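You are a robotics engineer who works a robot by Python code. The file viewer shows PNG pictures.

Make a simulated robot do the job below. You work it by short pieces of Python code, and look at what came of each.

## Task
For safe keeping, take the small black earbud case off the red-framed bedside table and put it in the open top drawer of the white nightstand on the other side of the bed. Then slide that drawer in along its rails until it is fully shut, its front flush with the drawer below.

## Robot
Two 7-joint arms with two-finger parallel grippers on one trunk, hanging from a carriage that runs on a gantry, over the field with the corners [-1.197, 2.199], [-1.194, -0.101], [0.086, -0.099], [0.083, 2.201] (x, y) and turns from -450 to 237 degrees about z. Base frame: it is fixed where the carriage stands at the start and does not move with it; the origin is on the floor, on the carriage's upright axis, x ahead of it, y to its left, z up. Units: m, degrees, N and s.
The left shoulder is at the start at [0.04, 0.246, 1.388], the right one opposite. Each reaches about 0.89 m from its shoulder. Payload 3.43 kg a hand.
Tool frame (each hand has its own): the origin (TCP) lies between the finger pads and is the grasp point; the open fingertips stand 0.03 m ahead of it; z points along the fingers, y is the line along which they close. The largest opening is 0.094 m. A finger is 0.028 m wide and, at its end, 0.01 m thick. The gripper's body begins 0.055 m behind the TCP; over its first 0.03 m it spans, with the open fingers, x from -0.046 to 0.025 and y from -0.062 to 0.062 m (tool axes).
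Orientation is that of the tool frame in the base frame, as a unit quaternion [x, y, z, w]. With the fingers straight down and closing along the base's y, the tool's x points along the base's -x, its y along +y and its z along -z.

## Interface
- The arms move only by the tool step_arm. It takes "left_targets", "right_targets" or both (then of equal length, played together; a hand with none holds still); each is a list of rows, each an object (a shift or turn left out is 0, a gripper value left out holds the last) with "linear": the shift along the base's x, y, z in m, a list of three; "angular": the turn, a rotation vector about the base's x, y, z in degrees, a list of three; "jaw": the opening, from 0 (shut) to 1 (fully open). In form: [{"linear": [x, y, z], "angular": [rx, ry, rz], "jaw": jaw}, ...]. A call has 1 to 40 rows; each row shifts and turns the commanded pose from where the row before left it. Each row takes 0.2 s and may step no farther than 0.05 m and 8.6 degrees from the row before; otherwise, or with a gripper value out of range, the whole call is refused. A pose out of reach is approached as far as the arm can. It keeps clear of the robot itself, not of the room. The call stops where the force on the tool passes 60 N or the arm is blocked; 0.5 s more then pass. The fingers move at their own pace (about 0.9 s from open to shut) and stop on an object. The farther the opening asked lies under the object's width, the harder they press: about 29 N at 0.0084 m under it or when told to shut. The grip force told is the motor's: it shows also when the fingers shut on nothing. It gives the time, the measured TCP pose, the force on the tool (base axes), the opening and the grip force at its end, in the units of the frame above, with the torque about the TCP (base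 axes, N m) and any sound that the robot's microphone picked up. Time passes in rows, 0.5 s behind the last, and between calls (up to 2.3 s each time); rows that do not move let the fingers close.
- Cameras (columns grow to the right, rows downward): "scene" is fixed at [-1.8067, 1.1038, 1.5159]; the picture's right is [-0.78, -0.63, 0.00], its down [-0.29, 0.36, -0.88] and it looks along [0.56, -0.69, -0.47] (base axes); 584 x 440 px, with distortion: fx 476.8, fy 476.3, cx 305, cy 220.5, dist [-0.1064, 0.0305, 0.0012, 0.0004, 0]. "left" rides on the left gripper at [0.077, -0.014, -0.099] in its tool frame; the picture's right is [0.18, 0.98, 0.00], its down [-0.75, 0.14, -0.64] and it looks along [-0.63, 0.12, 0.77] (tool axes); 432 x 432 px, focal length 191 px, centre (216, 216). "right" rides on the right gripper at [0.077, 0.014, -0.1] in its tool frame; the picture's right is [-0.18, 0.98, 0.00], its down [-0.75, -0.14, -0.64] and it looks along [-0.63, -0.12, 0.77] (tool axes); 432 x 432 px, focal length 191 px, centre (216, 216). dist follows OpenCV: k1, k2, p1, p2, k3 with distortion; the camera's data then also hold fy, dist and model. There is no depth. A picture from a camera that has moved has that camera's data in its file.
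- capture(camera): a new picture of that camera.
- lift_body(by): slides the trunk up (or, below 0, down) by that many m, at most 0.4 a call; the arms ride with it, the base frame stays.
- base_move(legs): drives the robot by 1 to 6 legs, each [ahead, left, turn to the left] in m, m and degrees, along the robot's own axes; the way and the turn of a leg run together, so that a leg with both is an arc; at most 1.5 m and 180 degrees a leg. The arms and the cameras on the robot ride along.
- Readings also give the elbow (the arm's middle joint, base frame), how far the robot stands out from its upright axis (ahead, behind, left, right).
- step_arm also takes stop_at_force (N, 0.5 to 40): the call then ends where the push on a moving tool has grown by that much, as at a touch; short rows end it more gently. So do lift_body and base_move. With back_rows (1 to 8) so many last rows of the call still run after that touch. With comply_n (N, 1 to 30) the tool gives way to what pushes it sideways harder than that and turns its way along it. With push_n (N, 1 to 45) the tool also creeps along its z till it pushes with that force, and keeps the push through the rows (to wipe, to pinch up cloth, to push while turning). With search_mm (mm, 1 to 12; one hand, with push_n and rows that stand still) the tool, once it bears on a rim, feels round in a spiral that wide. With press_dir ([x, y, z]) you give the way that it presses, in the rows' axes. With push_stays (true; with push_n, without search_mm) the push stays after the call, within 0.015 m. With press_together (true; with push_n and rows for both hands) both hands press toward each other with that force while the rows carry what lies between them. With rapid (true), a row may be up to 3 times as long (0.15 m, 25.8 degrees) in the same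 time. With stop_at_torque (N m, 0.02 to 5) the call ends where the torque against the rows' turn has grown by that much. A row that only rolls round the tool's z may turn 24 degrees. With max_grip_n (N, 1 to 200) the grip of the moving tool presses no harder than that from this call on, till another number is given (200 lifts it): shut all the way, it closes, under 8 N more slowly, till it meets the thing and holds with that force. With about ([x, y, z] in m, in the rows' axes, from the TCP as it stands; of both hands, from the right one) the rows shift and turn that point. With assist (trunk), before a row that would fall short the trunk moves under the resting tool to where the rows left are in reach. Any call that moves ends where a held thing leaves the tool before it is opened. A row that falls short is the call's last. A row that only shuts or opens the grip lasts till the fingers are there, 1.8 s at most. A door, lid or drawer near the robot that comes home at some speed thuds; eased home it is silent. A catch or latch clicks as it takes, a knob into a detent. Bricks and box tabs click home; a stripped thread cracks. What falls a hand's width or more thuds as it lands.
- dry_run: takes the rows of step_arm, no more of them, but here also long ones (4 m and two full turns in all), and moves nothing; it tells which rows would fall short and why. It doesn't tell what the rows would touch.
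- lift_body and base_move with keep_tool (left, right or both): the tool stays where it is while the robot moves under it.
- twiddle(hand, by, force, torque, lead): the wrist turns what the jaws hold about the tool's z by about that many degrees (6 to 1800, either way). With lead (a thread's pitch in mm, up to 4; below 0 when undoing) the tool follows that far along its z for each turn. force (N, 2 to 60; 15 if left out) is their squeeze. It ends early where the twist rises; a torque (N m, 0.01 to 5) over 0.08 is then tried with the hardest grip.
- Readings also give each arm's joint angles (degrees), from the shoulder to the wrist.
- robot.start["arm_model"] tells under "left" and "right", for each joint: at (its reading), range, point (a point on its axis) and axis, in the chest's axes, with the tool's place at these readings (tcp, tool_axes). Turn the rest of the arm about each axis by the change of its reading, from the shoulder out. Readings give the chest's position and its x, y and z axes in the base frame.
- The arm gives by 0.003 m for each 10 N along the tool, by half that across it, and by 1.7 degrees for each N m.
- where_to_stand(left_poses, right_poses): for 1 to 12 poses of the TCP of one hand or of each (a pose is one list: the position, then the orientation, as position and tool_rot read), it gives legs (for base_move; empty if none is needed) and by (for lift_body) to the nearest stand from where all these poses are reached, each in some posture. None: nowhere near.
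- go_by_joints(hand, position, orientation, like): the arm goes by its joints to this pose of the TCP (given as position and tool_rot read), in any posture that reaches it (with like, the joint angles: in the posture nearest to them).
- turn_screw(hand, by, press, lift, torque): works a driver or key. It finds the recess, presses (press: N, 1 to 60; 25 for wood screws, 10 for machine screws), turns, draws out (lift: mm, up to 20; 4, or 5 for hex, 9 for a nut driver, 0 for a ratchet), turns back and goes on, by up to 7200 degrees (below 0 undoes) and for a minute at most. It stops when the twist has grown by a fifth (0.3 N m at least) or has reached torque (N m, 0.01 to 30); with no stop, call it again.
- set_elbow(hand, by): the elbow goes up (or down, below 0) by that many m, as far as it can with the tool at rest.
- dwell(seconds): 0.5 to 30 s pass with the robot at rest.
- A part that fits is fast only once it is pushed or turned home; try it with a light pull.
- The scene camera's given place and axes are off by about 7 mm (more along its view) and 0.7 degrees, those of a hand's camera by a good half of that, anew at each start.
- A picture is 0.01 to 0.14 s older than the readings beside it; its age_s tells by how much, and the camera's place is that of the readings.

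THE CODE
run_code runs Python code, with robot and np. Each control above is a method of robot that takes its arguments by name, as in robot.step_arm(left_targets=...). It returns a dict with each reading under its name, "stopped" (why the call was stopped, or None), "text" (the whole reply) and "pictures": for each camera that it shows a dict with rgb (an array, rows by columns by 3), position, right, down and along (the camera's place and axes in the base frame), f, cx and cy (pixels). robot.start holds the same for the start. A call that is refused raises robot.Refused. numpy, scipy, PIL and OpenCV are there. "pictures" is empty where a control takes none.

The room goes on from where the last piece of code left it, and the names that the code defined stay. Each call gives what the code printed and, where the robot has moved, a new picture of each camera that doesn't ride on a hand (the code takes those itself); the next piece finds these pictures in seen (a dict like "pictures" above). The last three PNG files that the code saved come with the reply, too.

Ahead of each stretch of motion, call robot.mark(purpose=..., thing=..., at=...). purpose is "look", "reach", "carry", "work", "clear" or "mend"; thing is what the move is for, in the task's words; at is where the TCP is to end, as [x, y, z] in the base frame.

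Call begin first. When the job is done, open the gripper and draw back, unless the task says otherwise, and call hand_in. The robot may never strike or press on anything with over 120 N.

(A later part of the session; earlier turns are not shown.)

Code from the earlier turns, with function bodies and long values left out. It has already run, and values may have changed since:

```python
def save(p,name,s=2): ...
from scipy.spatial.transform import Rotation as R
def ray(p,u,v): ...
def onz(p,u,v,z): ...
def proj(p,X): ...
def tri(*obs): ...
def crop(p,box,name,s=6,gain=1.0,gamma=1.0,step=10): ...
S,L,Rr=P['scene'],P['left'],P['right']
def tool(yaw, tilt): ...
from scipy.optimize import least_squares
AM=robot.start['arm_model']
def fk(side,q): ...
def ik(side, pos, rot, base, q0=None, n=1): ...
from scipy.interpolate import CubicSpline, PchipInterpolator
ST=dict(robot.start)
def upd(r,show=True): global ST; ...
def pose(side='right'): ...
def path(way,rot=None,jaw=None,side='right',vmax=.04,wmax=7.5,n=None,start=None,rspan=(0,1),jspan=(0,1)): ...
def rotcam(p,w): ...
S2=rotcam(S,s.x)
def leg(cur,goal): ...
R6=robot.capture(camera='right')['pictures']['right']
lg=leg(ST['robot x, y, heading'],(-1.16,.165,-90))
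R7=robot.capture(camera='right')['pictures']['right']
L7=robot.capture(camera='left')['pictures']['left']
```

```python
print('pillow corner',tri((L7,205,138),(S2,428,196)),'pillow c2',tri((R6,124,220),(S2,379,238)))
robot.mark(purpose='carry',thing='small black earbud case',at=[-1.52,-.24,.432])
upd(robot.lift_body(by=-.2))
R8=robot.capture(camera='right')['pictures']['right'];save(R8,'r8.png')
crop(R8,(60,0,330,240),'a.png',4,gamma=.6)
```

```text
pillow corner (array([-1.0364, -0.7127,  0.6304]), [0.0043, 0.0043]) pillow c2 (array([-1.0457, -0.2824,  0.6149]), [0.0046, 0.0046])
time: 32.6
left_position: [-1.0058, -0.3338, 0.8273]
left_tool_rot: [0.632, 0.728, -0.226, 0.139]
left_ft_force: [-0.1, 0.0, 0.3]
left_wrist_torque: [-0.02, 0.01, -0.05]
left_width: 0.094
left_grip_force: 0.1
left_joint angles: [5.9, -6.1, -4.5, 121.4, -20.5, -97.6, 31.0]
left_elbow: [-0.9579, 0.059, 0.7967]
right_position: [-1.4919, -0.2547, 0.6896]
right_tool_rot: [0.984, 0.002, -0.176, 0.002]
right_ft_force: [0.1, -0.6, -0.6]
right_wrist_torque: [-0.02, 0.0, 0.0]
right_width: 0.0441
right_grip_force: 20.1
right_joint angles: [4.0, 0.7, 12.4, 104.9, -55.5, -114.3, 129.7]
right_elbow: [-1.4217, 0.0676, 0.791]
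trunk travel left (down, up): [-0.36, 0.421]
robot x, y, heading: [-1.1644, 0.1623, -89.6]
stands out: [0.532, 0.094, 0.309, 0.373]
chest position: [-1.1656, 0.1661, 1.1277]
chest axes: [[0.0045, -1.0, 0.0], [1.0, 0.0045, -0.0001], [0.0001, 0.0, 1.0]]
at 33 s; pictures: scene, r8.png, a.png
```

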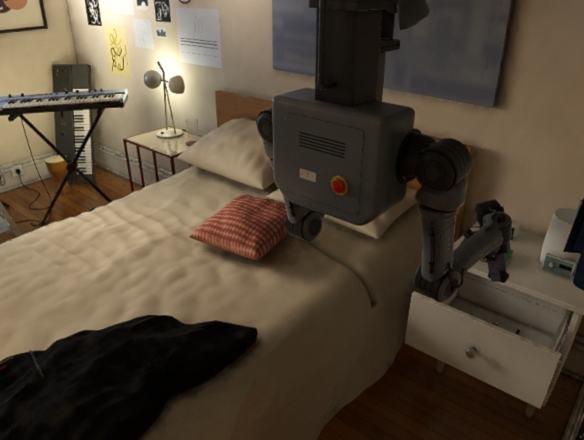

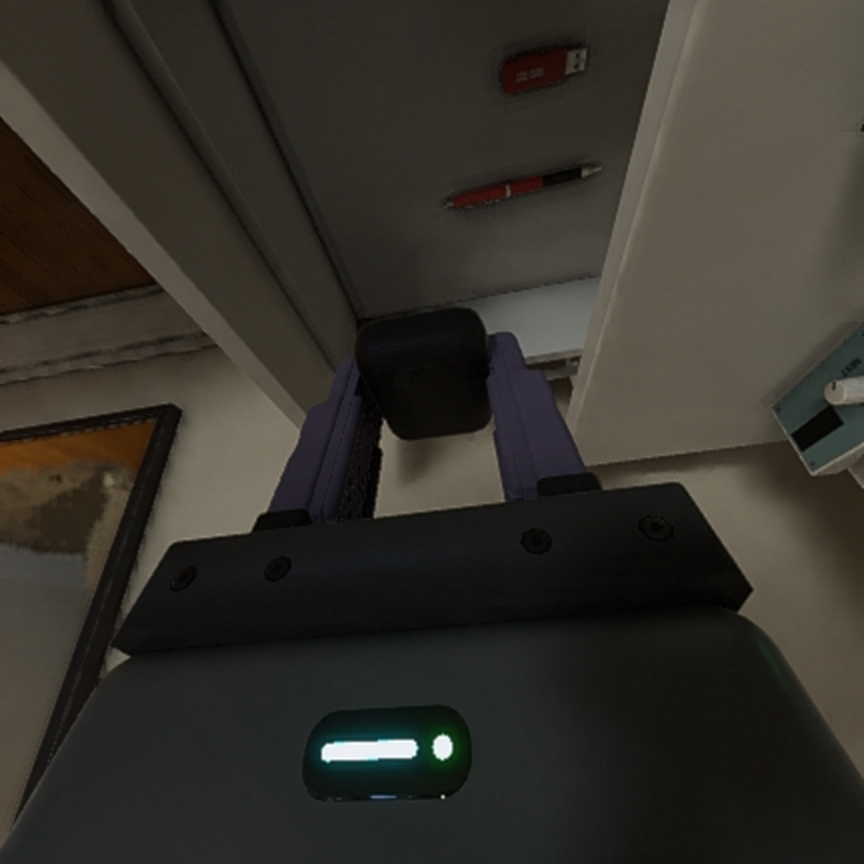

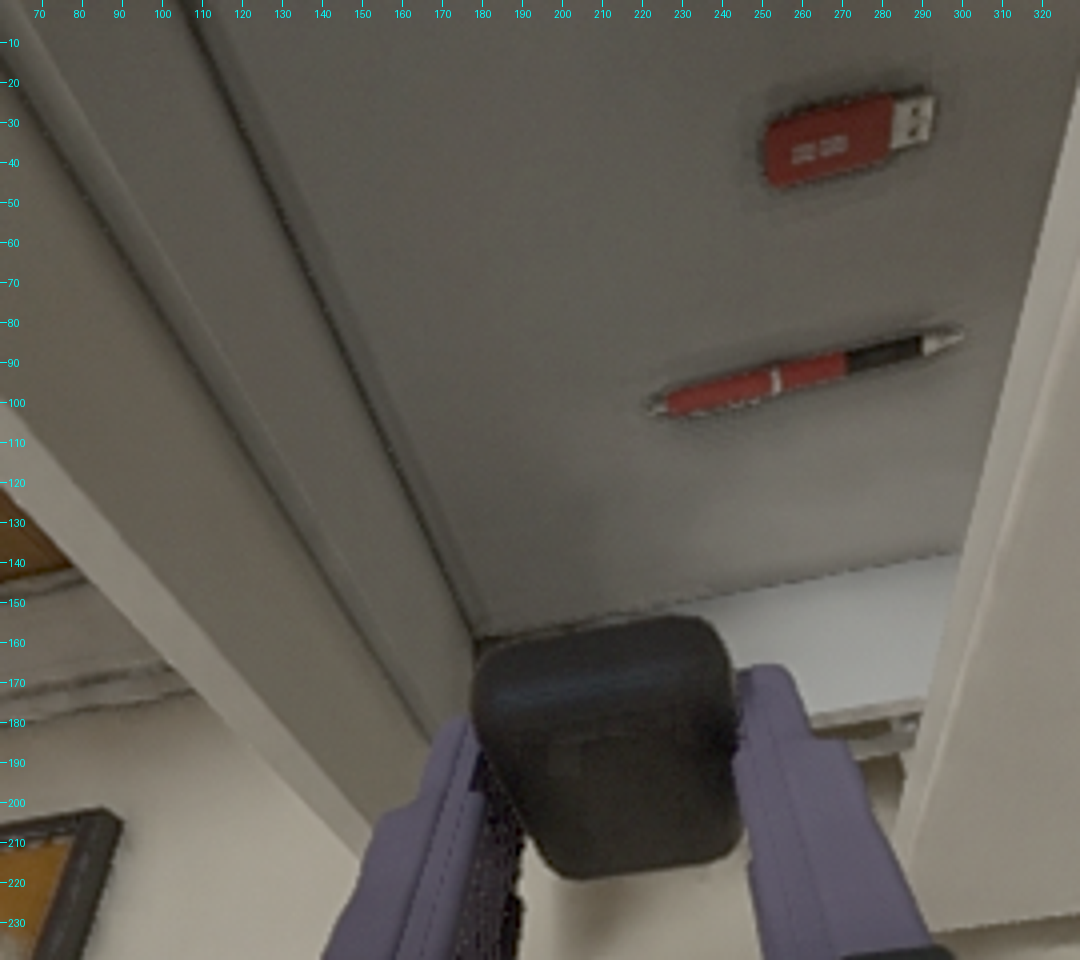

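```python
print('pen end',tri((R7,215,56),(R8,221.5,101)),'ring',tri((R7,240,49.5),(R8,253.5,94.5)),'corner',tri((R7,182,112),(R8,180,159)))
print('top corner',tri((R7,263,163),(R8,289,232)))
print('usb',onz(R8,251,38,.4),'visible floor',onz(R8,150,0,.395),onz(R8,250,0,.395))
for z in (.575,.595):print(z,'top edge',onz(R8,329,20,z),onz(R8,286,205,z))
print('front inner top edge',onz(R8,60,100,.568),onz(R8,152,205,.568),'outer',onz(R8,60,121,.568),onz(R8,149,215,.568))
PL=np.array([-1.512,-.238,.432])
rows=path([[-1.505,-.24,.60],PL+[0,0,.02]],tool(-180,20),vmax=.045)
print(len(rows),robot.dry_run(right_targets=rows+[{'linear':[0,0,-.03]}])['text'])
q,e,pts=ik('right',PL,tool(-180,20),(-1.1656,.166,-89.7,1.127),q0=ST['right_joint angles']);print(q,e,pts)
```

```text
pen end (array([-1.5954, -0.2697,  0.3787]), [0.0002, 0.0002]) ring (array([-1.5917, -0.3305,  0.3862]), [0.0002, 0.0002]) corner (array([-1.7086, -0.1477,  0.389 ]), [0.0, 0.0])
top corner (array([-1.7541, -0.3592,  0.6023]), [0.0072, 0.0072])
usb [-1.5043 -0.3245  0.4   ] visible floor [-1.4447 -0.1991  0.395 ] [-1.4677 -0.3243  0.395 ]
0.575 top edge [-1.446  -0.3523  0.575 ] [-1.6905 -0.3579  0.575 ]
0.595 top edge [-1.4392 -0.3432  0.595 ] [-1.6567 -0.3482  0.595 ]
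front inner top edge [-1.4585 -0.1251  0.568 ] [-1.6383 -0.1272  0.568 ] outer [-1.4759 -0.1082  0.568 ] [-1.6677 -0.1072  0.568 ]
7 every row is in reach
[  9.  22. -29.  61. -15. -67. 130.] 0.0 [[-1.3386  0.1251  1.127 ]
 [-1.4116  0.1247  1.127 ]
 [-1.45    0.11    1.0341]
 [-1.5255  0.0477  0.8158]
 [-1.4803 -0.183   0.6552]
 [-1.447  -0.238   0.6105]
 [-1.4659 -0.238   0.5589]]
at 33 s; pictures: scene
```

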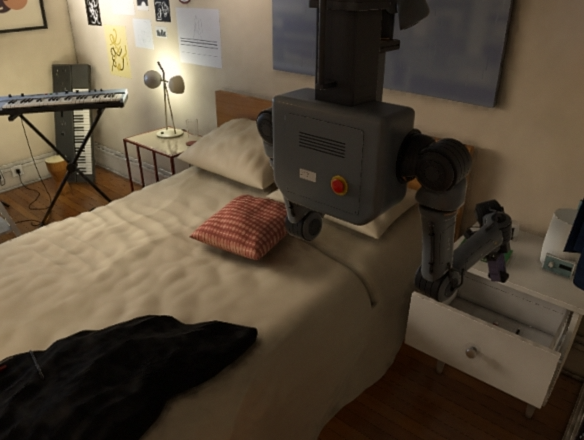

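```python
rows=path([[-1.505,-.24,.60],PL+[0,0,.02]],tool(-180,20),vmax=.04)
r=upd(robot.step_arm(right_targets=rows))
if r['stopped'] is None:
    r=upd(robot.step_arm(right_targets=[{'linear':[0,0,-.004]}]*12,stop_at_force=3))
R9=robot.capture(camera='right')['pictures']['right'];save(R9,'r9.png')
```

```text
time: 34.7
left_position: [-1.0081, -0.3342, 0.8271]
left_tool_rot: [0.632, 0.728, -0.225, 0.14]
left_ft_force: [0.7, -0.1, 0.5]
left_wrist_torque: [0.02, -0.02, 0.01]
left_width: 0.094
left_grip_force: 0.0
left_joint angles: [5.9, -6.1, -4.5, 121.3, -20.5, -97.5, 31.1]
left_elbow: [-0.9561, 0.0596, 0.7975]
right_position: [-1.5129, -0.2397, 0.4521]
right_tool_rot: [0.985, 0.003, -0.172, 0.0]
right_ft_force: [0.9, 1.4, -1.3]
right_wrist_torque: [0.02, -0.03, 0.0]
right_width: 0.0441
right_grip_force: 20.2
right_joint angles: [11.1, 26.4, -32.6, 64.9, -29.6, -67.8, 145.4]
right_elbow: [-1.5464, 0.0368, 0.8249]
right joints allow a turn about the tool's z of: [140.0, -360.0]
trunk travel left (down, up): [-0.36, 0.421]
robot x, y, heading: [-1.1644, 0.1623, -89.6]
stands out: [0.532, 0.094, 0.309, 0.46]
chest position: [-1.1655, 0.1661, 1.1277]
chest axes: [[0.0044, -1.0, 0.0], [1.0, 0.0044, 0.0], [0.0, 0.0, 1.0]]
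time: 36.9
left_position: [-1.008, -0.3341, 0.8269]
left_tool_rot: [0.632, 0.728, -0.226, 0.139]
left_ft_force: [-0.4, -0.1, 0.7]
left_wrist_torque: [0.01, -0.01, 0.01]
left_width: 0.094
left_grip_force: 0.0
left_joint angles: [5.9, -6.1, -4.5, 121.3, -20.5, -97.5, 31.0]
left_elbow: [-0.9561, 0.0596, 0.7975]
right_position: [-1.5115, -0.2395, 0.4252]
right_tool_rot: [0.985, 0.003, -0.173, 0.0]
right_ft_force: [-0.1, -0.3, -0.3]
right_wrist_torque: [0.02, 0.0, 0.01]
right_width: 0.0441
right_grip_force: 20.2
right_joint angles: [13.5, 24.6, -36.6, 57.6, -24.8, -63.3, 143.0]
right_elbow: [-1.5358, 0.0263, 0.8253]
right joints allow a turn about the tool's z of: [140.0, -360.0]
trunk travel left (down, up): [-0.36, 0.421]
robot x, y, heading: [-1.1644, 0.1623, -89.6]
stands out: [0.532, 0.094, 0.309, 0.448]
chest position: [-1.1655, 0.1661, 1.1276]
chest axes: [[0.0045, -1.0, 0.0], [1.0, 0.0045, 0.0], [0.0, 0.0, 1.0]]
stopped in row 8 (right hand): the force on the tool changed by as much as was asked; the commanded pose now lies on the row's line, as far along as the tool got
at 37 s; pictures: scene, r9.png
```

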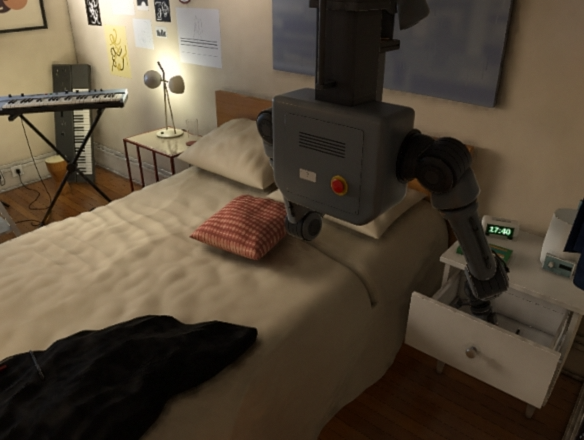

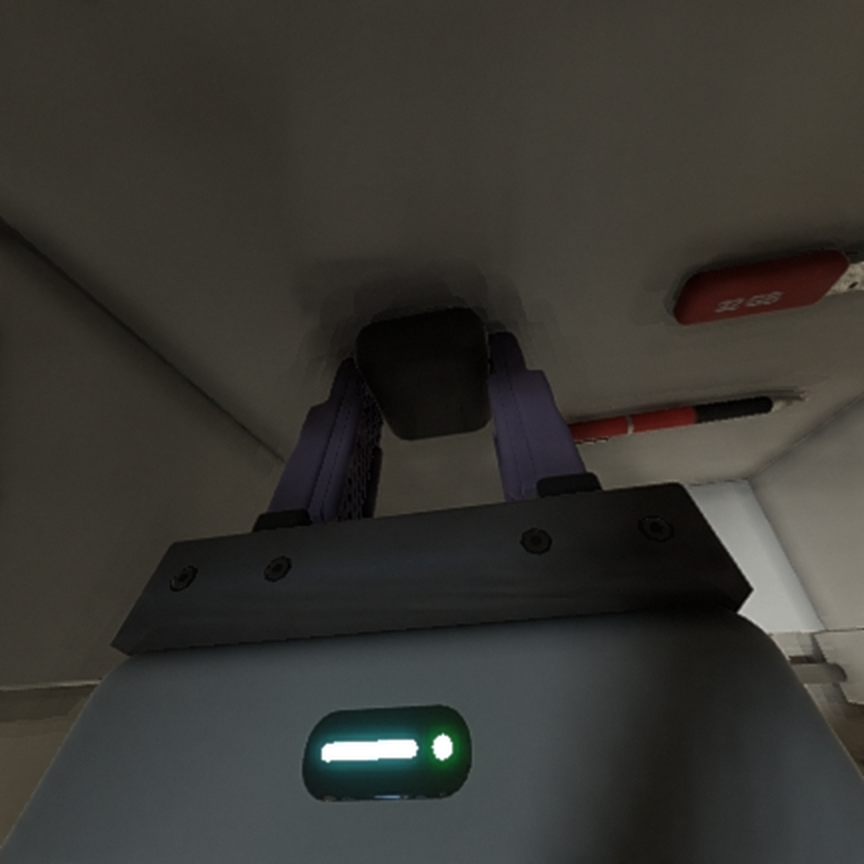

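```python
print('ring',tri((R9,315,213),(R8,253.5,94.5)))
o,d=ray(S2,470.5,352);print('knob',[o+d*(y-o[1])/d[1] for y in(-.08,-.09,-.10)])
o,d=ray(S2,404.5,342);print('front BL',o+d*(-.11-o[1])/d[1]);o,d=ray(S2,540,408);print('front BR',o+d*(-.11-o[1])/d[1])
print('wall base',onz(R7,20,131,0),onz(R7,138,104,0),'mirror corner',tri((R7,103,162),(R8,90,203)))
for a in [(18,323.5),(7,324),(29,330),(43,329.5),(54,322),(22,334)]:
    for b in [(564,250.5),(574,284)]:
        X,e=tri((R6,*a),(S2,*b));print(a,b,X,e)
B=(-1.1655,.166,-89.7,1.127)
q0=np.array(ST['right_joint angles'])
for X,rt in [([-1.5,-.24,.65],tool(-170,22)),([-1.5,-.13,.66],tool(-135,35)),([-1.5,-.04,.58],tool(-105,47)),([-1.5,-.06,.535],tool(-100,50)),([-1.5,-.34,.535],tool(-100,50))]:
    q,e,pts=ik('right',X,rt,B,q0=q0);print(X,q,e,pts[3],pts[5]);q0=q
```

```text
ring (array([-1.584 , -0.3288,  0.3994]), [0.0007, 0.0007])
knob [array([-1.5162, -0.08  ,  0.4593]), array([-1.5138, -0.09  ,  0.4503]), array([-1.5113, -0.1   ,  0.4414])]
front BL [-1.2773 -0.11    0.3454]
front BR [-1.755  -0.11    0.3406]
wall base [-1.8554  0.7964 -0.    ] [-1.8497  0.1306  0.    ] mirror corner (array([-1.8634,  0.2361,  0.3515]), [0.0003, 0.0003])
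(18, 323.5) (564, 250.5) [-1.689  -0.0368  0.9019] [0.0186, 0.0186]
(18, 323.5) (574, 284) [-1.7396 -0.0137  0.8714] [0.0132, 0.0132]
(7, 324) (564, 250.5) [-1.6905 -0.0058  0.9092] [0.0265, 0.0265]
(7, 324) (574, 284) [-1.7402  0.0178  0.8795] [0.0041, 0.0041]
(29, 330) (564, 250.5) [-1.689  -0.0711  0.9093] [0.0039, 0.0039]
(29, 330) (574, 284) [-1.7398 -0.0482  0.879 ] [0.0373, 0.0373]
(43, 329.5) (564, 250.5) [-1.6859 -0.1144  0.9   ] [0.0156, 0.0156]
(43, 329.5) (574, 284) [-1.7376 -0.0921  0.8686] [0.0506, 0.0506]
(54, 322) (564, 250.5) [-1.682  -0.1485  0.8762] [0.0103, 0.0103]
(54, 322) (574, 284) [-1.7353 -0.1273  0.8427] [0.0462, 0.0462]
(22, 334) (564, 250.5) [-1.6912 -0.0515  0.9215] [0.0058, 0.0058]
(22, 334) (574, 284) [-1.7411 -0.0281  0.8924] [0.0386, 0.0386]
[-1.5, -0.24, 0.65] [  -4.   17.   -3.  107.  -31. -101.  115.] 0.0 [-1.5073  0.1168  0.8007] [-1.4299 -0.2277  0.8262]
[-1.5, -0.13, 0.66] [  1.  64. -50. 128. -36. -84. 146.] 0.0 [-1.7048  0.1011  0.9562] [-1.4229 -0.0529  0.8156]
[-1.5, -0.04, 0.58] [  57.   39. -144.  118.  -25.  -98.  169.] 76.0 [-1.6074 -0.0953  0.9568] [-1.3918  0.0645  0.7216]
[-1.5, -0.06, 0.535] [  54.   32. -144.  107.  -25.  -95.  169.] 94.5 [-1.5739 -0.1015  0.9316] [-1.3838  0.0527  0.6718]
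[-1.5, -0.34, 0.535] [  65.   37. -144.   80.   20.  -49.  126.] 0.0 [-1.5996 -0.1206  0.9851] [-1.4747 -0.1967  0.6571]
at 37 s; pictures: none, as the robot has not moved
```

```python
def sim(rows,B,q0,start,show=3):
    p,rt=start;p=p.copy();q=np.array(q0,float);out=[]
    Bm=R.from_euler('z',B[2],degrees=True).as_matrix();c=np.array([B[0],B[1],B[3]]);rg=np.array(AM['right']['range'])
    for row in rows:
        p=p+row.get('linear',np.zeros(3));rt=R.from_rotvec(row.get('angular',np.zeros(3)),degrees=True)*rt
        pp=Bm.T@(p-c);M=Bm.T@rt.as_matrix();qq=q.copy()
        def f(x):
            a,b,_=fk('right',x);return np.r_[(a-pp)*1000,R.from_matrix(b@M.T).as_rotvec()*300,(x-qq)*0.01]
        s=least_squares(f,np.clip(q,rg[:,0]+.6,rg[:,1]-.6),bounds=(rg[:,0]+.5,rg[:,1]-.5));q=s.x
        pts=fk('right',q)[2]@Bm.T+c;out.append((p.copy(),q.copy(),np.linalg.norm(s.fun[:6]),pts[3]))
    for i,o in enumerate(out):
        if show and (i%show==show-1 or i==len(out)-1):print(i,o[0].round(3),o[1].round(0),round(o[2],1),o[3].round(3))
    return out,(p,rt)
st=pose();q0=ST['right_joint angles']
def lean(a): return R.from_euler('x',-a,degrees=True)
for nm,rt,rs in [('yaw-100 t45',tool(-100,45),(.3,1)),('yaw-90 t35',tool(-90,35),(.3,1)),('lean50',lean(50)*tool(-180,15),(.3,1))]:
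    print(nm)
    rows=path([[-1.508,-.238,.53],[-1.5,-.21,.625],[-1.495,-.13,.64],[-1.49,-.06,.60],[-1.49,-.05,.535]],rt,rspan=rs)
    out,e=sim(rows,B,q0,st)
    sim(path([[-1.49,-.33,.535]],start=e),B,out[-1][1],e,4)
```

```text
yaw-100 t45
2 [-1.511 -0.239  0.467] [  9.  27. -29.  69. -31. -71. 145.] 0.0 [-1.549  0.048  0.825]
5 [-1.508 -0.238  0.528] [  3.  24. -16.  82. -41. -82. 145.] 0.0 [-1.543  0.076  0.817]
8 [-1.502 -0.222  0.608] [ -5.  23.  -7. 103. -50. -92. 139.] 0.0 [-1.541  0.121  0.813]
11 [-1.497 -0.163  0.637] [ -9.  49. -27. 120. -48. -82. 149.] 0.0 [-1.658  0.133  0.892]
14 [-1.492 -0.085  0.625] [  71.   52. -146.  127.  -16.  -82.  171.] 10.9 [-1.665 -0.081  1.03 ]
17 [-1.49  -0.054  0.58 ] [  62.   39. -146.  119.  -21.  -90.  171.] 54.0 [-1.612 -0.105  0.976]
20 [-1.49  -0.05   0.535] [  56.   31. -146.  110.  -26.  -92.  171.] 80.6 [-1.571 -0.108  0.937]
3 [-1.49  -0.17   0.535] [  53.   46. -146.   99.   51.  -56.   96.] 0.0 [-1.643 -0.059  0.958]
7 [-1.49  -0.31   0.535] [  58.   45. -129.   86.   17.  -47.  113.] 0.0 [-1.634 -0.082  0.973]
8 [-1.49  -0.33   0.535] [  58.   44. -127.   84.   14.  -45.  115.] 0.0 [-1.628 -0.087  0.972]
yaw-90 t35
2 [-1.511 -0.239  0.463] [ 10.  26. -30.  68. -31. -70. 145.] 0.0 [-1.548  0.045  0.826]
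5 [-1.509 -0.238  0.516] [  4.  25. -19.  80. -39. -80. 146.] 0.0 [-1.547  0.071  0.82 ]
8 [-1.504 -0.229  0.588] [ -3.  21.  -6.  97. -49. -91. 139.] 0.0 [-1.53   0.109  0.809]
11 [-1.498 -0.193  0.632] [-12.  29.  -7. 113. -57. -86. 135.] 0.0 [-1.574  0.155  0.83 ]
14 [-1.494 -0.117  0.638] [ -3.  69. -55. 128.  -7. -72. 122.] 0.0 [-1.719  0.113  0.982]
17 [-1.49  -0.062  0.604] [ -3.  69. -81. 124.  47. -54.  69.] 0.0 [-1.716  0.125  0.974]
20 [-1.49  -0.051  0.561] [ -3.  67. -84. 115.  44. -41.  63.] 0.0 [-1.71   0.128  0.965]
22 [-1.49  -0.05   0.535] [ -2.  65. -85. 109.  42. -35.  61.] 0.0 [-1.705  0.127  0.955]
3 [-1.49  -0.17   0.535] [ 10.  62. -77. 104.  18. -38.  73.] 0.0 [-1.697  0.086  0.946]
7 [-1.49  -0.31   0.535] [ 22.  52. -69.  87.  -5. -34.  80.] 0.0 [-1.66   0.025  0.917]
8 [-1.49  -0.33   0.535] [ 24.  50. -68.  84.  -7. -33.  80.] 0.0 [-1.652  0.014  0.913]
lean50
2 [-1.51  -0.239  0.484] [  7.  27. -26.  73. -34. -74. 146.] 0.0 [-1.55   0.056  0.824]
5 [-1.505 -0.231  0.578] [ -3.  21.  -7.  95. -45. -89. 143.] 0.0 [-1.529  0.107  0.808]
8 [-1.497 -0.168  0.637] [-19.  44. -17. 121. -31. -78. 160.] 0.0 [-1.64   0.176  0.88 ]
11 [-1.491 -0.07   0.614] [-13.  58. -72. 122.  71. -53. 112.] 0.0 [-1.682  0.159  0.924]
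14 [-1.49  -0.051  0.553] [-15.  50. -76. 104.  73. -35. 124.] 0.0 [-1.652  0.178  0.893]
15 [-1.49  -0.05   0.535] [-15.  48. -76.  98.  72. -31. 127.] 0.0 [-1.641  0.181  0.882]
3 [-1.49  -0.17   0.535] [ -4.  46. -70.  95.  56. -39. 132.] 0.0 [-1.637  0.13   0.872]
7 [-1.49  -0.31   0.535] [  9.  40. -62.  83.  35. -41. 139.] 0.0 [-1.607  0.065  0.855]
8 [-1.49  -0.33   0.535] [ 11.  38. -61.  80.  32. -40. 140.] 0.0 [-1.6    0.055  0.853]
at 37 s; pictures: none, as the robot has not moved
```

```python
up=path([[-1.505,-.24,.64]]);out,e=sim(up,B,q0,st,0);qu=out[-1][1];print(qu.round(0),out[-1][3])
for B2 in [(-1.165,.32,-90,1.127),(-1.10,.32,-90,1.127),(-1.13,.27,-105,1.127),(-1.165,.345,-90,1.127)]:
    Rb=R.from_euler('z',B2[2]-B[2],degrees=True)
    p=Rb.apply(e[0]-[B[0],B[1],0])+[B2[0],B2[1],0];s2=(p,Rb*e[1])
    for nm,rt in [('y-90 t40',tool(-90,40)),('y-110 t40',tool(-110,40)),('lean',lean(45)*tool(-180,10))]:
        rows=path([[(p[0]-1.49)/2,-.05,.60],[-1.49,-.06,.54]],rt,start=s2)
        o1,e1=sim(rows,B2,qu,s2,0);o2,e2=sim(path([[-1.49,-.34,.54]],start=e1),B2,o1[-1][1],e1,0)
        al=o1+o2;k=min(al,key=lambda o:o[3][0])
        print(B2,p.round(3),nm,'elbow',k[3].round(2),'err',round(max(o[2] for o in al),1),o1[-1][1].round(0),o2[-1][1].round(0))
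```

```text
[  -1.   10.    6.  102.  -47. -104.  130.] [-1.4721  0.1006  0.7931]
(-1.165, 0.32, -90, 1.127) [-1.507 -0.084  0.64 ] y-90 t40 elbow [-1.69  0.22  0.94] err 0.0 [ 17.  60. -83.  99.  20. -36.  74.] [ 43.  29. -73.  45. -12. -17.  78.]
(-1.165, 0.32, -90, 1.127) [-1.507 -0.084  0.64 ] y-110 t40 elbow [-1.68  0.19  0.94] err 0.0 [  33.   55. -103.   99.   25.  -56.   96.] [ 47.  26. -81.  44. -12. -32. 102.]
(-1.165, 0.32, -90, 1.127) [-1.507 -0.084  0.64 ] lean elbow [-1.66  0.3   0.89] err 0.0 [-10.  45. -48.  98.  32. -38. 132.] [ 29.  20. -42.  46.   4. -28. 134.]
(-1.1, 0.32, -90, 1.127) [-1.442 -0.084  0.64 ] y-90 t40 elbow [-1.64  0.26  0.95] err 0.0 [  4.  64. -64.  96.  14. -27.  72.] [ 40.  30. -60.  38. -15. -11.  67.]
(-1.1, 0.32, -90, 1.127) [-1.442 -0.084  0.64 ] y-110 t40 elbow [-1.63  0.23  0.95] err 0.0 [ 13.  61. -76.  98.  20. -46.  87.] [ 41.  28. -65.  40. -10. -27.  85.]
(-1.1, 0.32, -90, 1.127) [-1.442 -0.084  0.64 ] lean elbow [-1.58  0.34  0.89] err 0.0 [-21.  43. -28.  96.  20. -30. 131.] [ 28.  22. -31.  42.  -1. -22. 126.]
(-1.13, 0.27, -105, 1.127) [-1.565 -0.032  0.64 ] y-90 t40 elbow [-1.65  0.28  0.93] err 0.0 [ 24.  55. -85.  97.  12. -31.  68.] [ 48.  15. -77.  34. -14. -11.  71.]
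(-1.13, 0.27, -105, 1.127) [-1.565 -0.032  0.64 ] y-110 t40 elbow [-1.65  0.24  0.93] err 0.0 [  37.   50. -103.   97.   20.  -50.   88.] [ 49.  12. -85.  34. -11. -26.  93.]
(-1.13, 0.27, -105, 1.127) [-1.565 -0.032  0.64 ] lean elbow [-1.59  0.35  0.87] err 0.0 [ -7.  41. -47.  96.  21. -32. 125.] [ 34.   9. -45.  38.   1. -23. 124.]
(-1.165, 0.345, -90, 1.127) [-1.507 -0.059  0.64 ] y-90 t40 elbow [-1.68  0.24  0.94] err 0.0 [ 19.  58. -81.  97.  16. -36.  76.] [ 46.  23. -73.  32. -13. -12.  76.]
(-1.165, 0.345, -90, 1.127) [-1.507 -0.059  0.64 ] y-110 t40 elbow [-1.67  0.2   0.93] err 0.0 [ 32.  54. -97.  97.  19. -55.  97.] [ 49.  18. -79.  30. -12. -26.  97.]
(-1.165, 0.345, -90, 1.127) [-1.507 -0.059  0.64 ] lean elbow [-1.64  0.31  0.88] err 0.0 [ -7.  44. -48.  95.  29. -39. 134.] [ 35.  16. -43.  35.   2. -24. 134.]
at 37 s; pictures: none, as the robot has not moved
```

```python
Bm=R.from_euler('z',B[2],degrees=True).as_matrix();cc=np.array([B[0],B[1],B[3]])
def W(q):
    a,b,pts=fk('right',q);return Bm@a+cc,R.from_matrix(Bm@b),pts@Bm.T+cc
up=path([[-1.508,-.24,.53],[-1.495,-.205,.655]]);out,e=sim(up,B,q0,st,0);qu=out[-1][1];print(qu.round(0),out[-1][3])
for X,rt in [([-1.48,-.055,.54],tool(-95,45)),([-1.48,-.055,.56],tool(-110,45))]:
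    qb,er,pts=ik('right',X,rt,B,q0=[-35,10,0,95,0,-15,20]);print(qb,er,pts[3])
    prev=None;rows=[]
    for t in np.linspace(0,1,21):
        p,r_,pts=W(qu+(qb-qu)*t)
        if prev is not None: rows.append({'linear':p-prev[0],'angular':(r_*prev[1].inv()).as_rotvec(degrees=True)})
        prev=(p,r_)
        if round(t*20)%2==0:print(round(t,2),p.round(3),'tip',(p+r_.apply([0,0,.03])).round(3),'cam',(p+r_.apply([.077,.014,-.1])).round(3),'elb',pts[3].round(2))
    o1,e1=sim(rows,B,qu,e,4)
    sim(path([[X[0],-.34,X[2]]],start=e1),B,qb,e1,4)
print(robot.dry_run(right_targets=[{'linear':[0,0,.02]}]).keys())
```

```text
[  -7.    7.    7.  110.  -46. -107.  128.] [-1.4562  0.1346  0.7899]
[-52.  11.   1. 109.   4. -13.  14.] 0.0 [-1.4763  0.3657  0.8958]
0.0 [-1.495 -0.205  0.655] tip [-1.505 -0.205  0.627] cam [-1.388 -0.218  0.723] elb [-1.46  0.13  0.79]
0.1 [-1.478 -0.193  0.625] tip [-1.485 -0.195  0.596] cam [-1.379 -0.191  0.703] elb [-1.46  0.16  0.79]
0.2 [-1.464 -0.182  0.599] tip [-1.469 -0.185  0.569] cam [-1.373 -0.162  0.685] elb [-1.46  0.19  0.8 ]
0.3 [-1.453 -0.169  0.577] tip [-1.456 -0.174  0.548] cam [-1.372 -0.133  0.667] elb [-1.46  0.21  0.8 ]
0.4 [-1.447 -0.157  0.56 ] tip [-1.447 -0.164  0.531] cam [-1.374 -0.103  0.649] elb [-1.46  0.24  0.81]
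0.5 [-1.444 -0.143  0.547] tip [-1.443 -0.153  0.518] cam [-1.38  -0.073  0.63 ] elb [-1.47  0.26  0.82]
0.6 [-1.445 -0.129  0.537] tip [-1.444 -0.141  0.51 ] cam [-1.388 -0.043  0.611] elb [-1.47  0.29  0.83]
0.7 [-1.451 -0.113  0.532] tip [-1.45  -0.127  0.505] cam [-1.401 -0.014  0.593] elb [-1.47  0.31  0.85]
0.8 [-1.459 -0.095  0.53 ] tip [-1.459 -0.112  0.505] cam [-1.416  0.015  0.577] elb [-1.47  0.33  0.86]
0.9 [-1.47  -0.075  0.533] tip [-1.471 -0.094  0.51 ] cam [-1.436  0.043  0.565] elb [-1.48  0.35  0.88]
1.0 [-1.483 -0.053  0.541] tip [-1.484 -0.074  0.519] cam [-1.458  0.071  0.557] elb [-1.48  0.37  0.9 ]
3 [-1.464 -0.182  0.599] [-14.   7.   9. 108. -53. -88. 119.] 0.0 [-1.457  0.174  0.793]
7 [-1.447 -0.157  0.56 ] [-22.  24.  -4. 109. -40. -65. 111.] 0.0 [-1.547  0.21   0.827]
11 [-1.445 -0.129  0.537] [-29.  37. -18. 110. -11. -47.  89.] 0.0 [-1.607  0.233  0.87 ]
15 [-1.459 -0.095  0.53 ] [-36.  42. -27. 109.  15. -33.  63.] 0.0 [-1.627  0.254  0.898]
19 [-1.483 -0.053  0.541] [-42.  43. -33. 108.  36. -19.  37.] 0.0 [-1.631  0.278  0.917]
3 [-1.482 -0.16   0.54 ] [-36.  12.   0. 104.   2. -23.  14.] 0.0 [-1.48   0.296  0.841]
7 [-1.48  -0.298  0.54 ] [-14.  11.  -2.  90.  -1. -31.  14.] 0.0 [-1.476  0.177  0.797]
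9 [-1.48 -0.34  0.54] [ -7.  11.  -2.  84.  -1. -31.  14.] 0.0 [-1.473  0.136  0.793]
[-52.   1.  -0. 113.  15. -18.  11.] 0.0 [-1.4192  0.3716  0.8931]
0.0 [-1.495 -0.205  0.655] tip [-1.505 -0.205  0.627] cam [-1.388 -0.218  0.723] elb [-1.46  0.13  0.79]
0.1 [-1.472 -0.194  0.626] tip [-1.478 -0.195  0.597] cam [-1.373 -0.192  0.706] elb [-1.45  0.16  0.79]
0.2 [-1.452 -0.182  0.603] tip [-1.455 -0.185  0.573] cam [-1.362 -0.166  0.691] elb [-1.45  0.19  0.79]
0.3 [-1.437 -0.172  0.584] tip [-1.438 -0.177  0.554] cam [-1.356 -0.139  0.676] elb [-1.45  0.21  0.8 ]
0.4 [-1.427 -0.161  0.569] tip [-1.427 -0.168  0.539] cam [-1.354 -0.112  0.66 ] elb [-1.44  0.24  0.81]
0.5 [-1.424 -0.149  0.557] tip [-1.423 -0.158  0.529] cam [-1.356 -0.085  0.643] elb [-1.44  0.26  0.82]
0.6 [-1.426 -0.135  0.549] tip [-1.425 -0.147  0.522] cam [-1.361 -0.057  0.626] elb [-1.43  0.29  0.83]
0.7 [-1.434 -0.119  0.545] tip [-1.434 -0.134  0.519] cam [-1.371 -0.029  0.609] elb [-1.43  0.31  0.84]
0.8 [-1.446 -0.1    0.545] tip [-1.448 -0.117  0.52 ] cam [-1.385 -0.     0.593] elb [-1.43  0.33  0.86]
0.9 [-1.463 -0.078  0.549] tip [-1.467 -0.096  0.525] cam [-1.403  0.03   0.581] elb [-1.42  0.35  0.88]
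1.0 [-1.481 -0.052  0.557] tip [-1.489 -0.071  0.536] cam [-1.425  0.061  0.575] elb [-1.42  0.37  0.89]
3 [-1.452 -0.182  0.603] [-14.   4.  10. 109. -53. -90. 119.] 0.0 [-1.442  0.173  0.792]
7 [-1.427 -0.161  0.569] [-22.  20.  -3. 110. -40. -67. 114.] 0.0 [-1.527  0.212  0.819]
11 [-1.426 -0.135  0.549] [-28.  35. -20. 112.  -7. -51.  94.] 0.0 [-1.597  0.232  0.863]
15 [-1.446 -0.1    0.545] [-33.  40. -32. 112.  25. -40.  66.] 0.0 [-1.618  0.249  0.887]
19 [-1.481 -0.052  0.557] [-39.  40. -39. 111.  52. -29.  36.] 0.0 [-1.613  0.276  0.898]
3 [-1.481 -0.159  0.558] [-36.   1.  -0. 108.  16. -29.   8.] 0.0 [-1.417  0.297  0.834]
7 [-1.48  -0.297  0.56 ] [-14.   1.  -1.  93.  18. -36.   5.] 0.0 [-1.416  0.174  0.79 ]
9 [-1.48 -0.34  0.56] [ -7.   1.  -1.  87.  18. -36.   5.] 0.0 [-1.416  0.132  0.787]
dict_keys(['stopped', 'text', 'every row is in reach', 'pictures'])
at 37 s; pictures: scene
```

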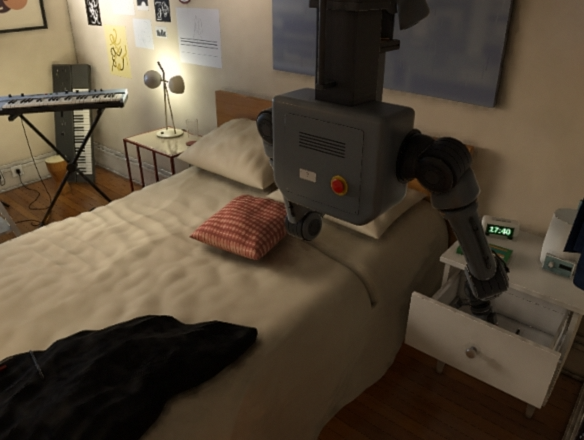

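```python
def path2(way,rotf,start=None,vmax=.042,wmax=7.5,jawf=None):
    p0,r0=pose() if start is None else start
    Wp=np.array([p0]+[np.array(w,float) for w in way])
    s=np.r_[0,np.cumsum(np.linalg.norm(np.diff(Wp,axis=0),axis=1))];s/=s[-1]
    cs=PchipInterpolator(s,Wp)
    for N in range(3,41):
        t=np.linspace(0,1,N+1);e=.5*t+.5*(.5-.5*np.cos(np.pi*t));Pp=cs(e)
        Rs=[r0]+[rotf(x) for x in e[1:]]
        dl=np.diff(Pp,axis=0);da=np.array([(Rs[i+1]*Rs[i].inv()).as_rotvec(degrees=True) for i in range(N)])
        if np.linalg.norm(dl,axis=1).max()<=vmax and np.linalg.norm(da,axis=1).max()<=wmax:break
    rows=[{'linear':dl[i].tolist(),'angular':da[i].tolist()} for i in range(N)]
    if jawf:
        for i in range(N):
            j=jawf(Pp[i+1],e[i+1])
            if j is not None: rows[i]['jaw']=j
    return rows
ramp=lambda x,a,b:float(np.clip((x-a)/(b-a),0,1))
rf=lambda x: lean(55*ramp(x,.36,1))*tool(-180,20-20*ramp(x,.05,.36))
rows=path2([[-1.511,-.238,.53],[-1.505,-.205,.63],[-1.505,-.11,.645],[-1.51,-.04,.585],[-1.515,-.03,.49]],rf,jawf=lambda p,e:0. if e>.3 else None)
out,e=sim(rows,B,q0,st,1)
o2,_=sim(path([[-1.515,-.31,.475]],start=e),B,out[-1][1],e,3)
print(robot.dry_run(right_targets=rows+[{'linear':[0,-.29,-.015]}])['text'])
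```

```text
0 [-1.511 -0.239  0.442] [ 12.  26. -34.  62. -27. -67. 144.] 0.0 [-1.542  0.035  0.826]
1 [-1.511 -0.239  0.463] [  9.  26. -28.  68. -32. -69. 145.] 0.0 [-1.548  0.048  0.825]
2 [-1.511 -0.239  0.488] [  6.  26. -19.  74. -40. -72. 146.] 0.0 [-1.548  0.063  0.821]
3 [-1.511 -0.238  0.516] [  3.  22.  -8.  79. -50. -75. 146.] 0.0 [-1.536  0.077  0.814]
4 [-1.51  -0.236  0.548] [  1.  15.   6.  84. -62. -81. 145.] 0.0 [-1.503  0.085  0.802]
5 [-1.508 -0.228  0.587] [  2.  -1.  28.  91. -69. -95. 132.] 0.0 [-1.421  0.083  0.789]
6 [-1.505 -0.214  0.621] [   4.  -13.   41.  101.  -70. -101.  118.] 0.0 [-1.357  0.078  0.795]
7 [-1.505 -0.193  0.635] [ -0. -17.  44. 110. -72. -96. 116.] 0.0 [-1.336  0.103  0.796]
8 [-1.505 -0.153  0.642] [ -7. -20.  48. 119. -76. -86. 115.] 0.0 [-1.317  0.145  0.801]
9 [-1.505 -0.113  0.645] [-19. -22.  47. 126. -68. -72. 108.] 0.0 [-1.308  0.212  0.815]
10 [-1.506 -0.08   0.634] [-31. -22.  45. 127. -56. -56.  99.] 0.0 [-1.303  0.272  0.84 ]
11 [-1.508 -0.052  0.607] [-39. -22.  43. 123. -48. -41.  92.] 0.0 [-1.302  0.309  0.863]
12 [-1.51  -0.039  0.581] [-41. -22.  43. 116. -45. -29.  86.] 0.0 [-1.303  0.317  0.868]
13 [-1.512 -0.035  0.556] [-40. -22.  44. 109. -44. -20.  82.] 0.0 [-1.307  0.314  0.865]
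14 [-1.513 -0.032  0.531] [-38. -20.  44. 101. -44. -11.  78.] 0.0 [-1.315  0.31   0.858]
15 [-1.514 -0.03   0.509] [-37. -18.  45.  94. -44.  -4.  75.] 0.0 [-1.327  0.303  0.85 ]
16 [-1.515 -0.03   0.49 ] [-35. -16.  45.  87. -44.   2.  72.] 0.0 [-1.34   0.296  0.842]
2 [-1.515 -0.112  0.486] [-26. -15.  42.  85. -39.  -4.  72.] 0.0 [-1.347  0.252  0.818]
5 [-1.515 -0.228  0.479] [-12. -11.  39.  76. -32. -10.  70.] 0.0 [-1.366  0.174  0.793]
8 [-1.515 -0.31   0.475] [ -1.  -7.  36.  65. -26. -11.  68.] 0.0 [-1.387  0.108  0.788]
right hand would fall short: row 10, 11, 12, 13, 14, 15, 16, 17, 18 (row 10: the arm would meet the robot's body; short by 0.041 m and 6.0 degrees; another posture of the arm reaches the last pose; with assist the robot looks for a place from which the rows are in reach)
at 37 s; pictures: scene
```

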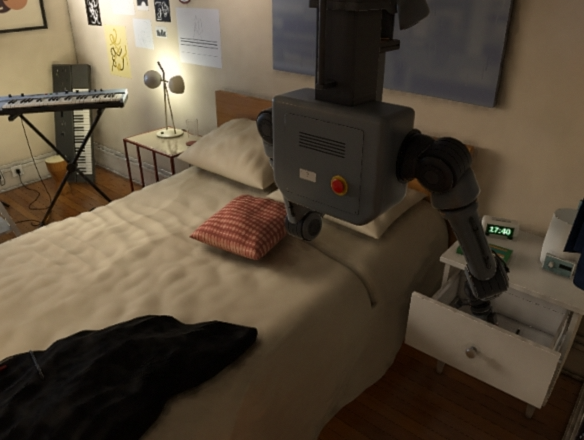

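```python
def clear(rows,start):
    p,rt=start;p=p.copy();m=9
    G=[[x,y,z] for x in(-.046,.025) for y in(-.065,0,.065) for z in(-.055,-.085,-.13)]+[[x,y,z] for x in(-.014,.014) for y in(-.035,.035) for z in(.03,0)]+[[.077,.014+y,-.08] for y in(-.03,.03)]
    for row in rows:
        p=p+row['linear'];rt=R.from_rotvec(row['angular'],degrees=True)*rt
        X=p+rt.apply(G)
        for (y0,y1,z1) in[(-.128,-.107,.57),(-.8,-.345,.605)]:
            d=np.hypot(np.maximum(0,np.maximum(y0-X[:,1],X[:,1]-y1)),np.maximum(0,X[:,2]-z1));m=min(m,d.min())
    return m
way=[[-1.511,-.24,.53],[-1.508,-.215,.62],[-1.508,-.12,.64],[-1.512,-.04,.585],[-1.515,-.03,.49]]
for tf in (5,10,15):
  for a,b in((.15,.9),(.22,.9),(.3,1)):
    rf=lambda x: lean(55*ramp(x,a,b))*tool(-180,20-(20-tf)*ramp(x,.05,.6))
    rows=path2(way,rf)
    out,e=sim(rows,B,q0,st,0);ex=[o[3][0] for o in out]
    print(tf,a,b,len(rows),'elbow x',np.round([min(ex),max(ex)],3),'q6min',round(min(o[1][5] for o in out)),out[-1][1].round(0),'clear',round(clear(rows,st),3),robot.dry_run(right_targets=rows+[{'linear':[0,-.29,-.015]}])['text'][:70])
```

```text
5 0.15 0.9 17 elbow x [-1.635 -1.542] q6min -76 [-46.  24. -15.  90.  25.   8. 115.] clear 0.025 every row is in reach
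5 0.22 0.9 17 elbow x [-1.597 -1.512] q6min -82 [-48.  18.  -7.  91.  16.  10. 109.] clear 0.025 every row is in reach
5 0.3 1 17 elbow x [-1.549 -1.453] q6min -91 [-48.   6.   7.  91.  -0.  11.  98.] clear 0.023 every row is in reach
10 0.15 0.9 17 elbow x [-1.686 -1.542] q6min -77 [-38.  34. -37.  87.  47.  -1. 126.] clear 0.024 every row is in reach
10 0.22 0.9 17 elbow x [-1.67  -1.535] q6min -83 [-41.  30. -30.  88.  42.   1. 122.] clear 0.024 every row is in reach
10 0.3 1 17 elbow x [-1.63  -1.486] q6min -91 [-44.  24. -20.  89.  33.   5. 116.] clear 0.023 every row is in reach
15 0.15 0.9 17 elbow x [-1.702 -1.542] q6min -79 [-26.  39. -59.  84.  64. -14. 133.] clear 0.023 every row is in reach
15 0.22 0.9 17 elbow x [-1.698 -1.541] q6min -84 [-28.  38. -55.  84.  62. -12. 131.] clear 0.024 every row is in reach
15 0.3 1 17 elbow x [-1.701 -1.506] q6min -92 [-31.  36. -50.  85.  59. -10. 129.] clear 0.022 every row is in reach
at 37 s; pictures: scene
```

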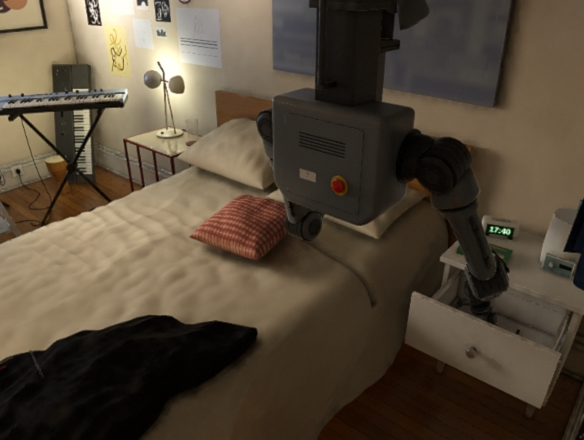

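```python
robot.mark(purpose='clear',thing='small black earbud case',at=[-1.511,-.24,.53])
upd(robot.step_arm(right_targets=[{'jaw':.72}]),False)
print(ST['right_position'],ST['right_width'],ST['right_ft_force'],ST['stopped'])
R10=robot.capture(camera='right')['pictures']['right'];crop(R10,(60,60,432,300),'a.png',3,gamma=.6,step=20)
st=pose();q0=ST['right_joint angles']
way=[[-1.511,-.24,.53],[-1.508,-.215,.625],[-1.508,-.12,.648],[-1.512,-.035,.59],[-1.515,-.025,.485]]
rf=lambda x: lean(57*ramp(x,.22,.92))*tool(-180,20-18*ramp(x,.06,.6))
rows=path2(way,rf,jawf=lambda p,e:0. if p[2]>.5 and e>.15 else None)
out,e=sim(rows,B,q0,st,2);print(clear(rows,st),[r.get('jaw') for r in rows])
print(robot.dry_run(right_targets=rows+[{'linear':[0,-.29,-.015]}])['text'])
```

```text
[-1.5116, -0.2395, 0.4252] 0.0681 [0.2, -0.3, 0.2] None
1 [-1.512 -0.24   0.462] [ 10.  26. -30.  68. -31. -70. 145.] 0.0 [-1.548  0.045  0.826]
3 [-1.511 -0.24   0.512] [  4.  24. -15.  79. -42. -77. 146.] 0.0 [-1.543  0.072  0.818]
5 [-1.51  -0.234  0.579] [ -4.  18.   2.  95. -53. -83. 144.] 0.0 [-1.517  0.116  0.804]
7 [-1.508 -0.206  0.631] [-16.  16.  12. 113. -56. -76. 144.] 0.0 [-1.512  0.182  0.807]
9 [-1.508 -0.13   0.648] [-41.  20.  13. 128. -29. -55. 129.] 0.0 [-1.537  0.31   0.871]
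11 [-1.51  -0.06   0.622] [-58.  11.  13. 126. -11. -28. 108.] 0.0 [-1.487  0.387  0.924]
13 [-1.513 -0.032  0.575] [-58.   8.  11. 113.  -6.  -5. 102.] 0.0 [-1.465  0.393  0.924]
15 [-1.514 -0.026  0.526] [-52.   7.   9.  98.  -4.  11.  99.] 0.0 [-1.458  0.372  0.898]
17 [-1.515 -0.025  0.485] [-47.   7.   8.  88.  -4.  16.  98.] 0.0 [-1.458  0.349  0.876]
0.03159397257559604 [None, None, None, 0.0, 0.0, 0.0, 0.0, 0.0, 0.0, 0.0, 0.0, 0.0, 0.0, 0.0, 0.0, 0.0, 0.0, None]
every row is in reach
at 38 s; pictures: scene, a.png
```

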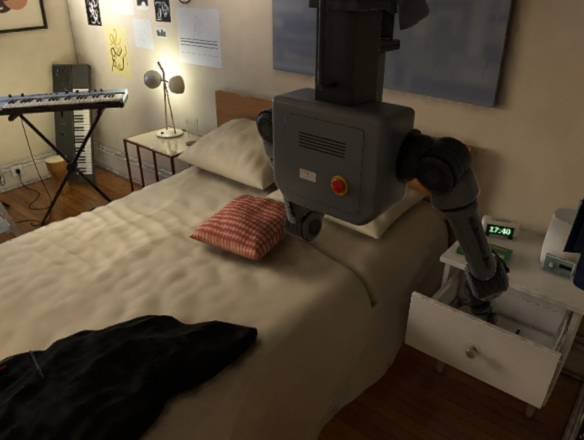

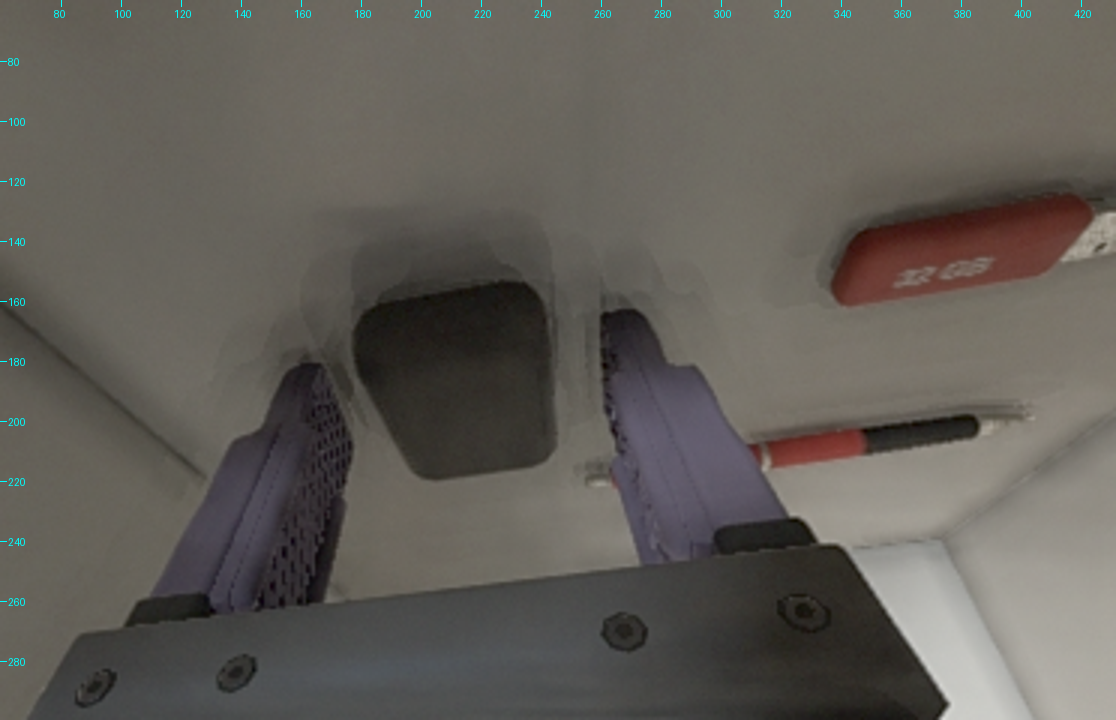

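```python
robot.mark(purpose='reach',thing='top drawer of the white nightstand',at=[-1.515,-.025,.485])
upd(robot.step_arm(right_targets=rows))
R11=robot.capture(camera='right')['pictures']['right'];crop(R11,(0,0,432,432),'a.png',2,gamma=.6,step=20)
```

```text
time: 41.7
left_position: [-1.0081, -0.3341, 0.827]
left_tool_rot: [0.632, 0.728, -0.225, 0.14]
left_ft_force: [0.2, -0.1, -0.3]
left_wrist_torque: [0.01, 0.01, 0.03]
left_width: 0.094
left_grip_force: 0.0
left_joint angles: [5.8, -6.0, -4.5, 121.2, -20.5, -97.4, 31.1]
left_elbow: [-0.9559, 0.0597, 0.7967]
right_position: [-1.5155, -0.025, 0.485]
right_tool_rot: [0.879, -0.01, -0.013, 0.477]
right_ft_force: [0.0, 1.0, 0.4]
right_wrist_torque: [-0.02, -0.02, -0.01]
right_width: 0.0003
right_grip_force: 15.5
right_joint angles: [-47.4, 14.4, -1.1, 87.6, 6.9, 15.7, 105.9]
right_elbow: [-1.497, 0.3449, 0.8842]
right joints allow a turn about the tool's z of: [90.0, -320.0]
trunk travel left (down, up): [-0.36, 0.421]
robot x, y, heading: [-1.1644, 0.1623, -89.6]
stands out: [0.532, 0.259, 0.309, 0.394]
chest position: [-1.1656, 0.1658, 1.1289]
chest axes: [[0.0045, -1.0, 0.0], [1.0, 0.0045, 0.0], [0.0, 0.0, 1.0]]
at 42 s; pictures: scene, a.png
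```

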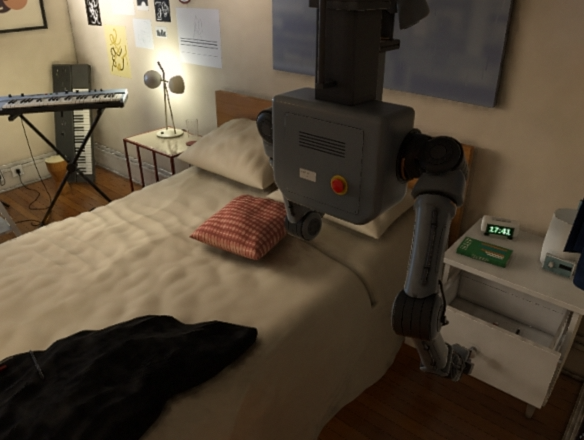

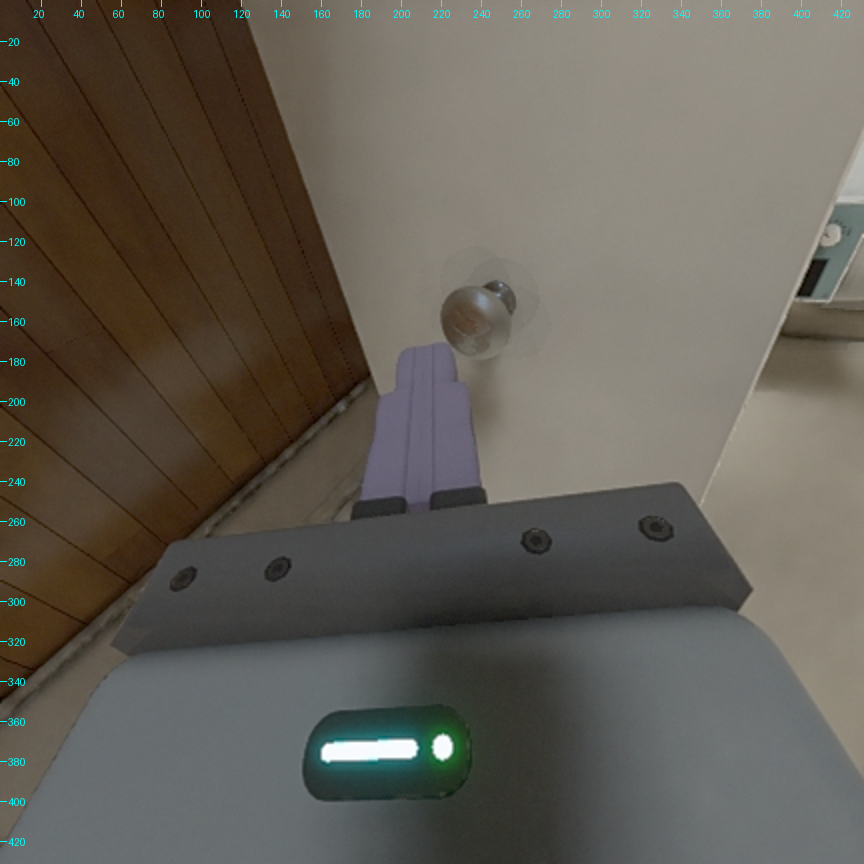

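```python
crop(R11,(190,120,290,210),'a.png',8,gamma=.7)
print('knob',tri((R11,236.5,160),(S2,470.5,352)))
for y in(-.085,-.09,-.11):
    o,d=ray(R11,236.5,160);print('head',o+d*(y-o[1])/d[1])
def ony(p,u,v,y):
    o,d=ray(p,u,v);return o+d*(y-o[1])/d[1]
for y in (-.105,-.11,-.115):
    print(y,'stem foot',ony(R11,248,150,y),'top edge',ony(R11,431,69,y),ony(R11,351,250,y),'bottom edge',ony(R11,121,0,y),ony(R11,189,196,y))
p,rt=pose();print('tip',p+rt.apply([0,0,.03]),[p+rt.apply([0,s*.01,.03]) for s in(1,-1)])
print('side wall dir',onz(R7,182,112,.388),onz(R7,262,96,.388),onz(R8,180,159,.388),onz(R8,298,137.5,.388))
```

```text
knob (array([-1.5141, -0.0856,  0.4625]), [0.0063, 0.0063])
head [-1.51   -0.085   0.4699]
head [-1.5128 -0.09    0.4668]
head [-1.5243 -0.11    0.4547]
-0.105 stem foot [-1.5102 -0.105   0.4711] top edge [-1.4624 -0.105   0.5719] [-1.604  -0.105   0.5725] bottom edge [-1.3949 -0.105   0.3722] [-1.5863 -0.105   0.3715]
-0.11 stem foot [-1.5127 -0.11    0.4685] top edge [-1.4633 -0.11    0.5726] [-1.6096 -0.11    0.5732] bottom edge [-1.3936 -0.11    0.3663] [-1.5913 -0.11    0.3656]
-0.115 stem foot [-1.5152 -0.115   0.4659] top edge [-1.4642 -0.115   0.5733] [-1.6152 -0.115   0.5739] bottom edge [-1.3923 -0.115   0.3605] [-1.5963 -0.115   0.3598]
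tip [-1.5165 -0.0501  0.4687] [array([-1.5165, -0.0556,  0.477 ]), array([-1.5164, -0.0447,  0.4603])]
side wall dir [-1.7091 -0.1474  0.388 ] [-1.7109 -0.3873  0.388 ] [-1.7095 -0.1474  0.388 ] [-1.7089 -0.4331  0.388 ]
at 42 s; pictures: a.png
```

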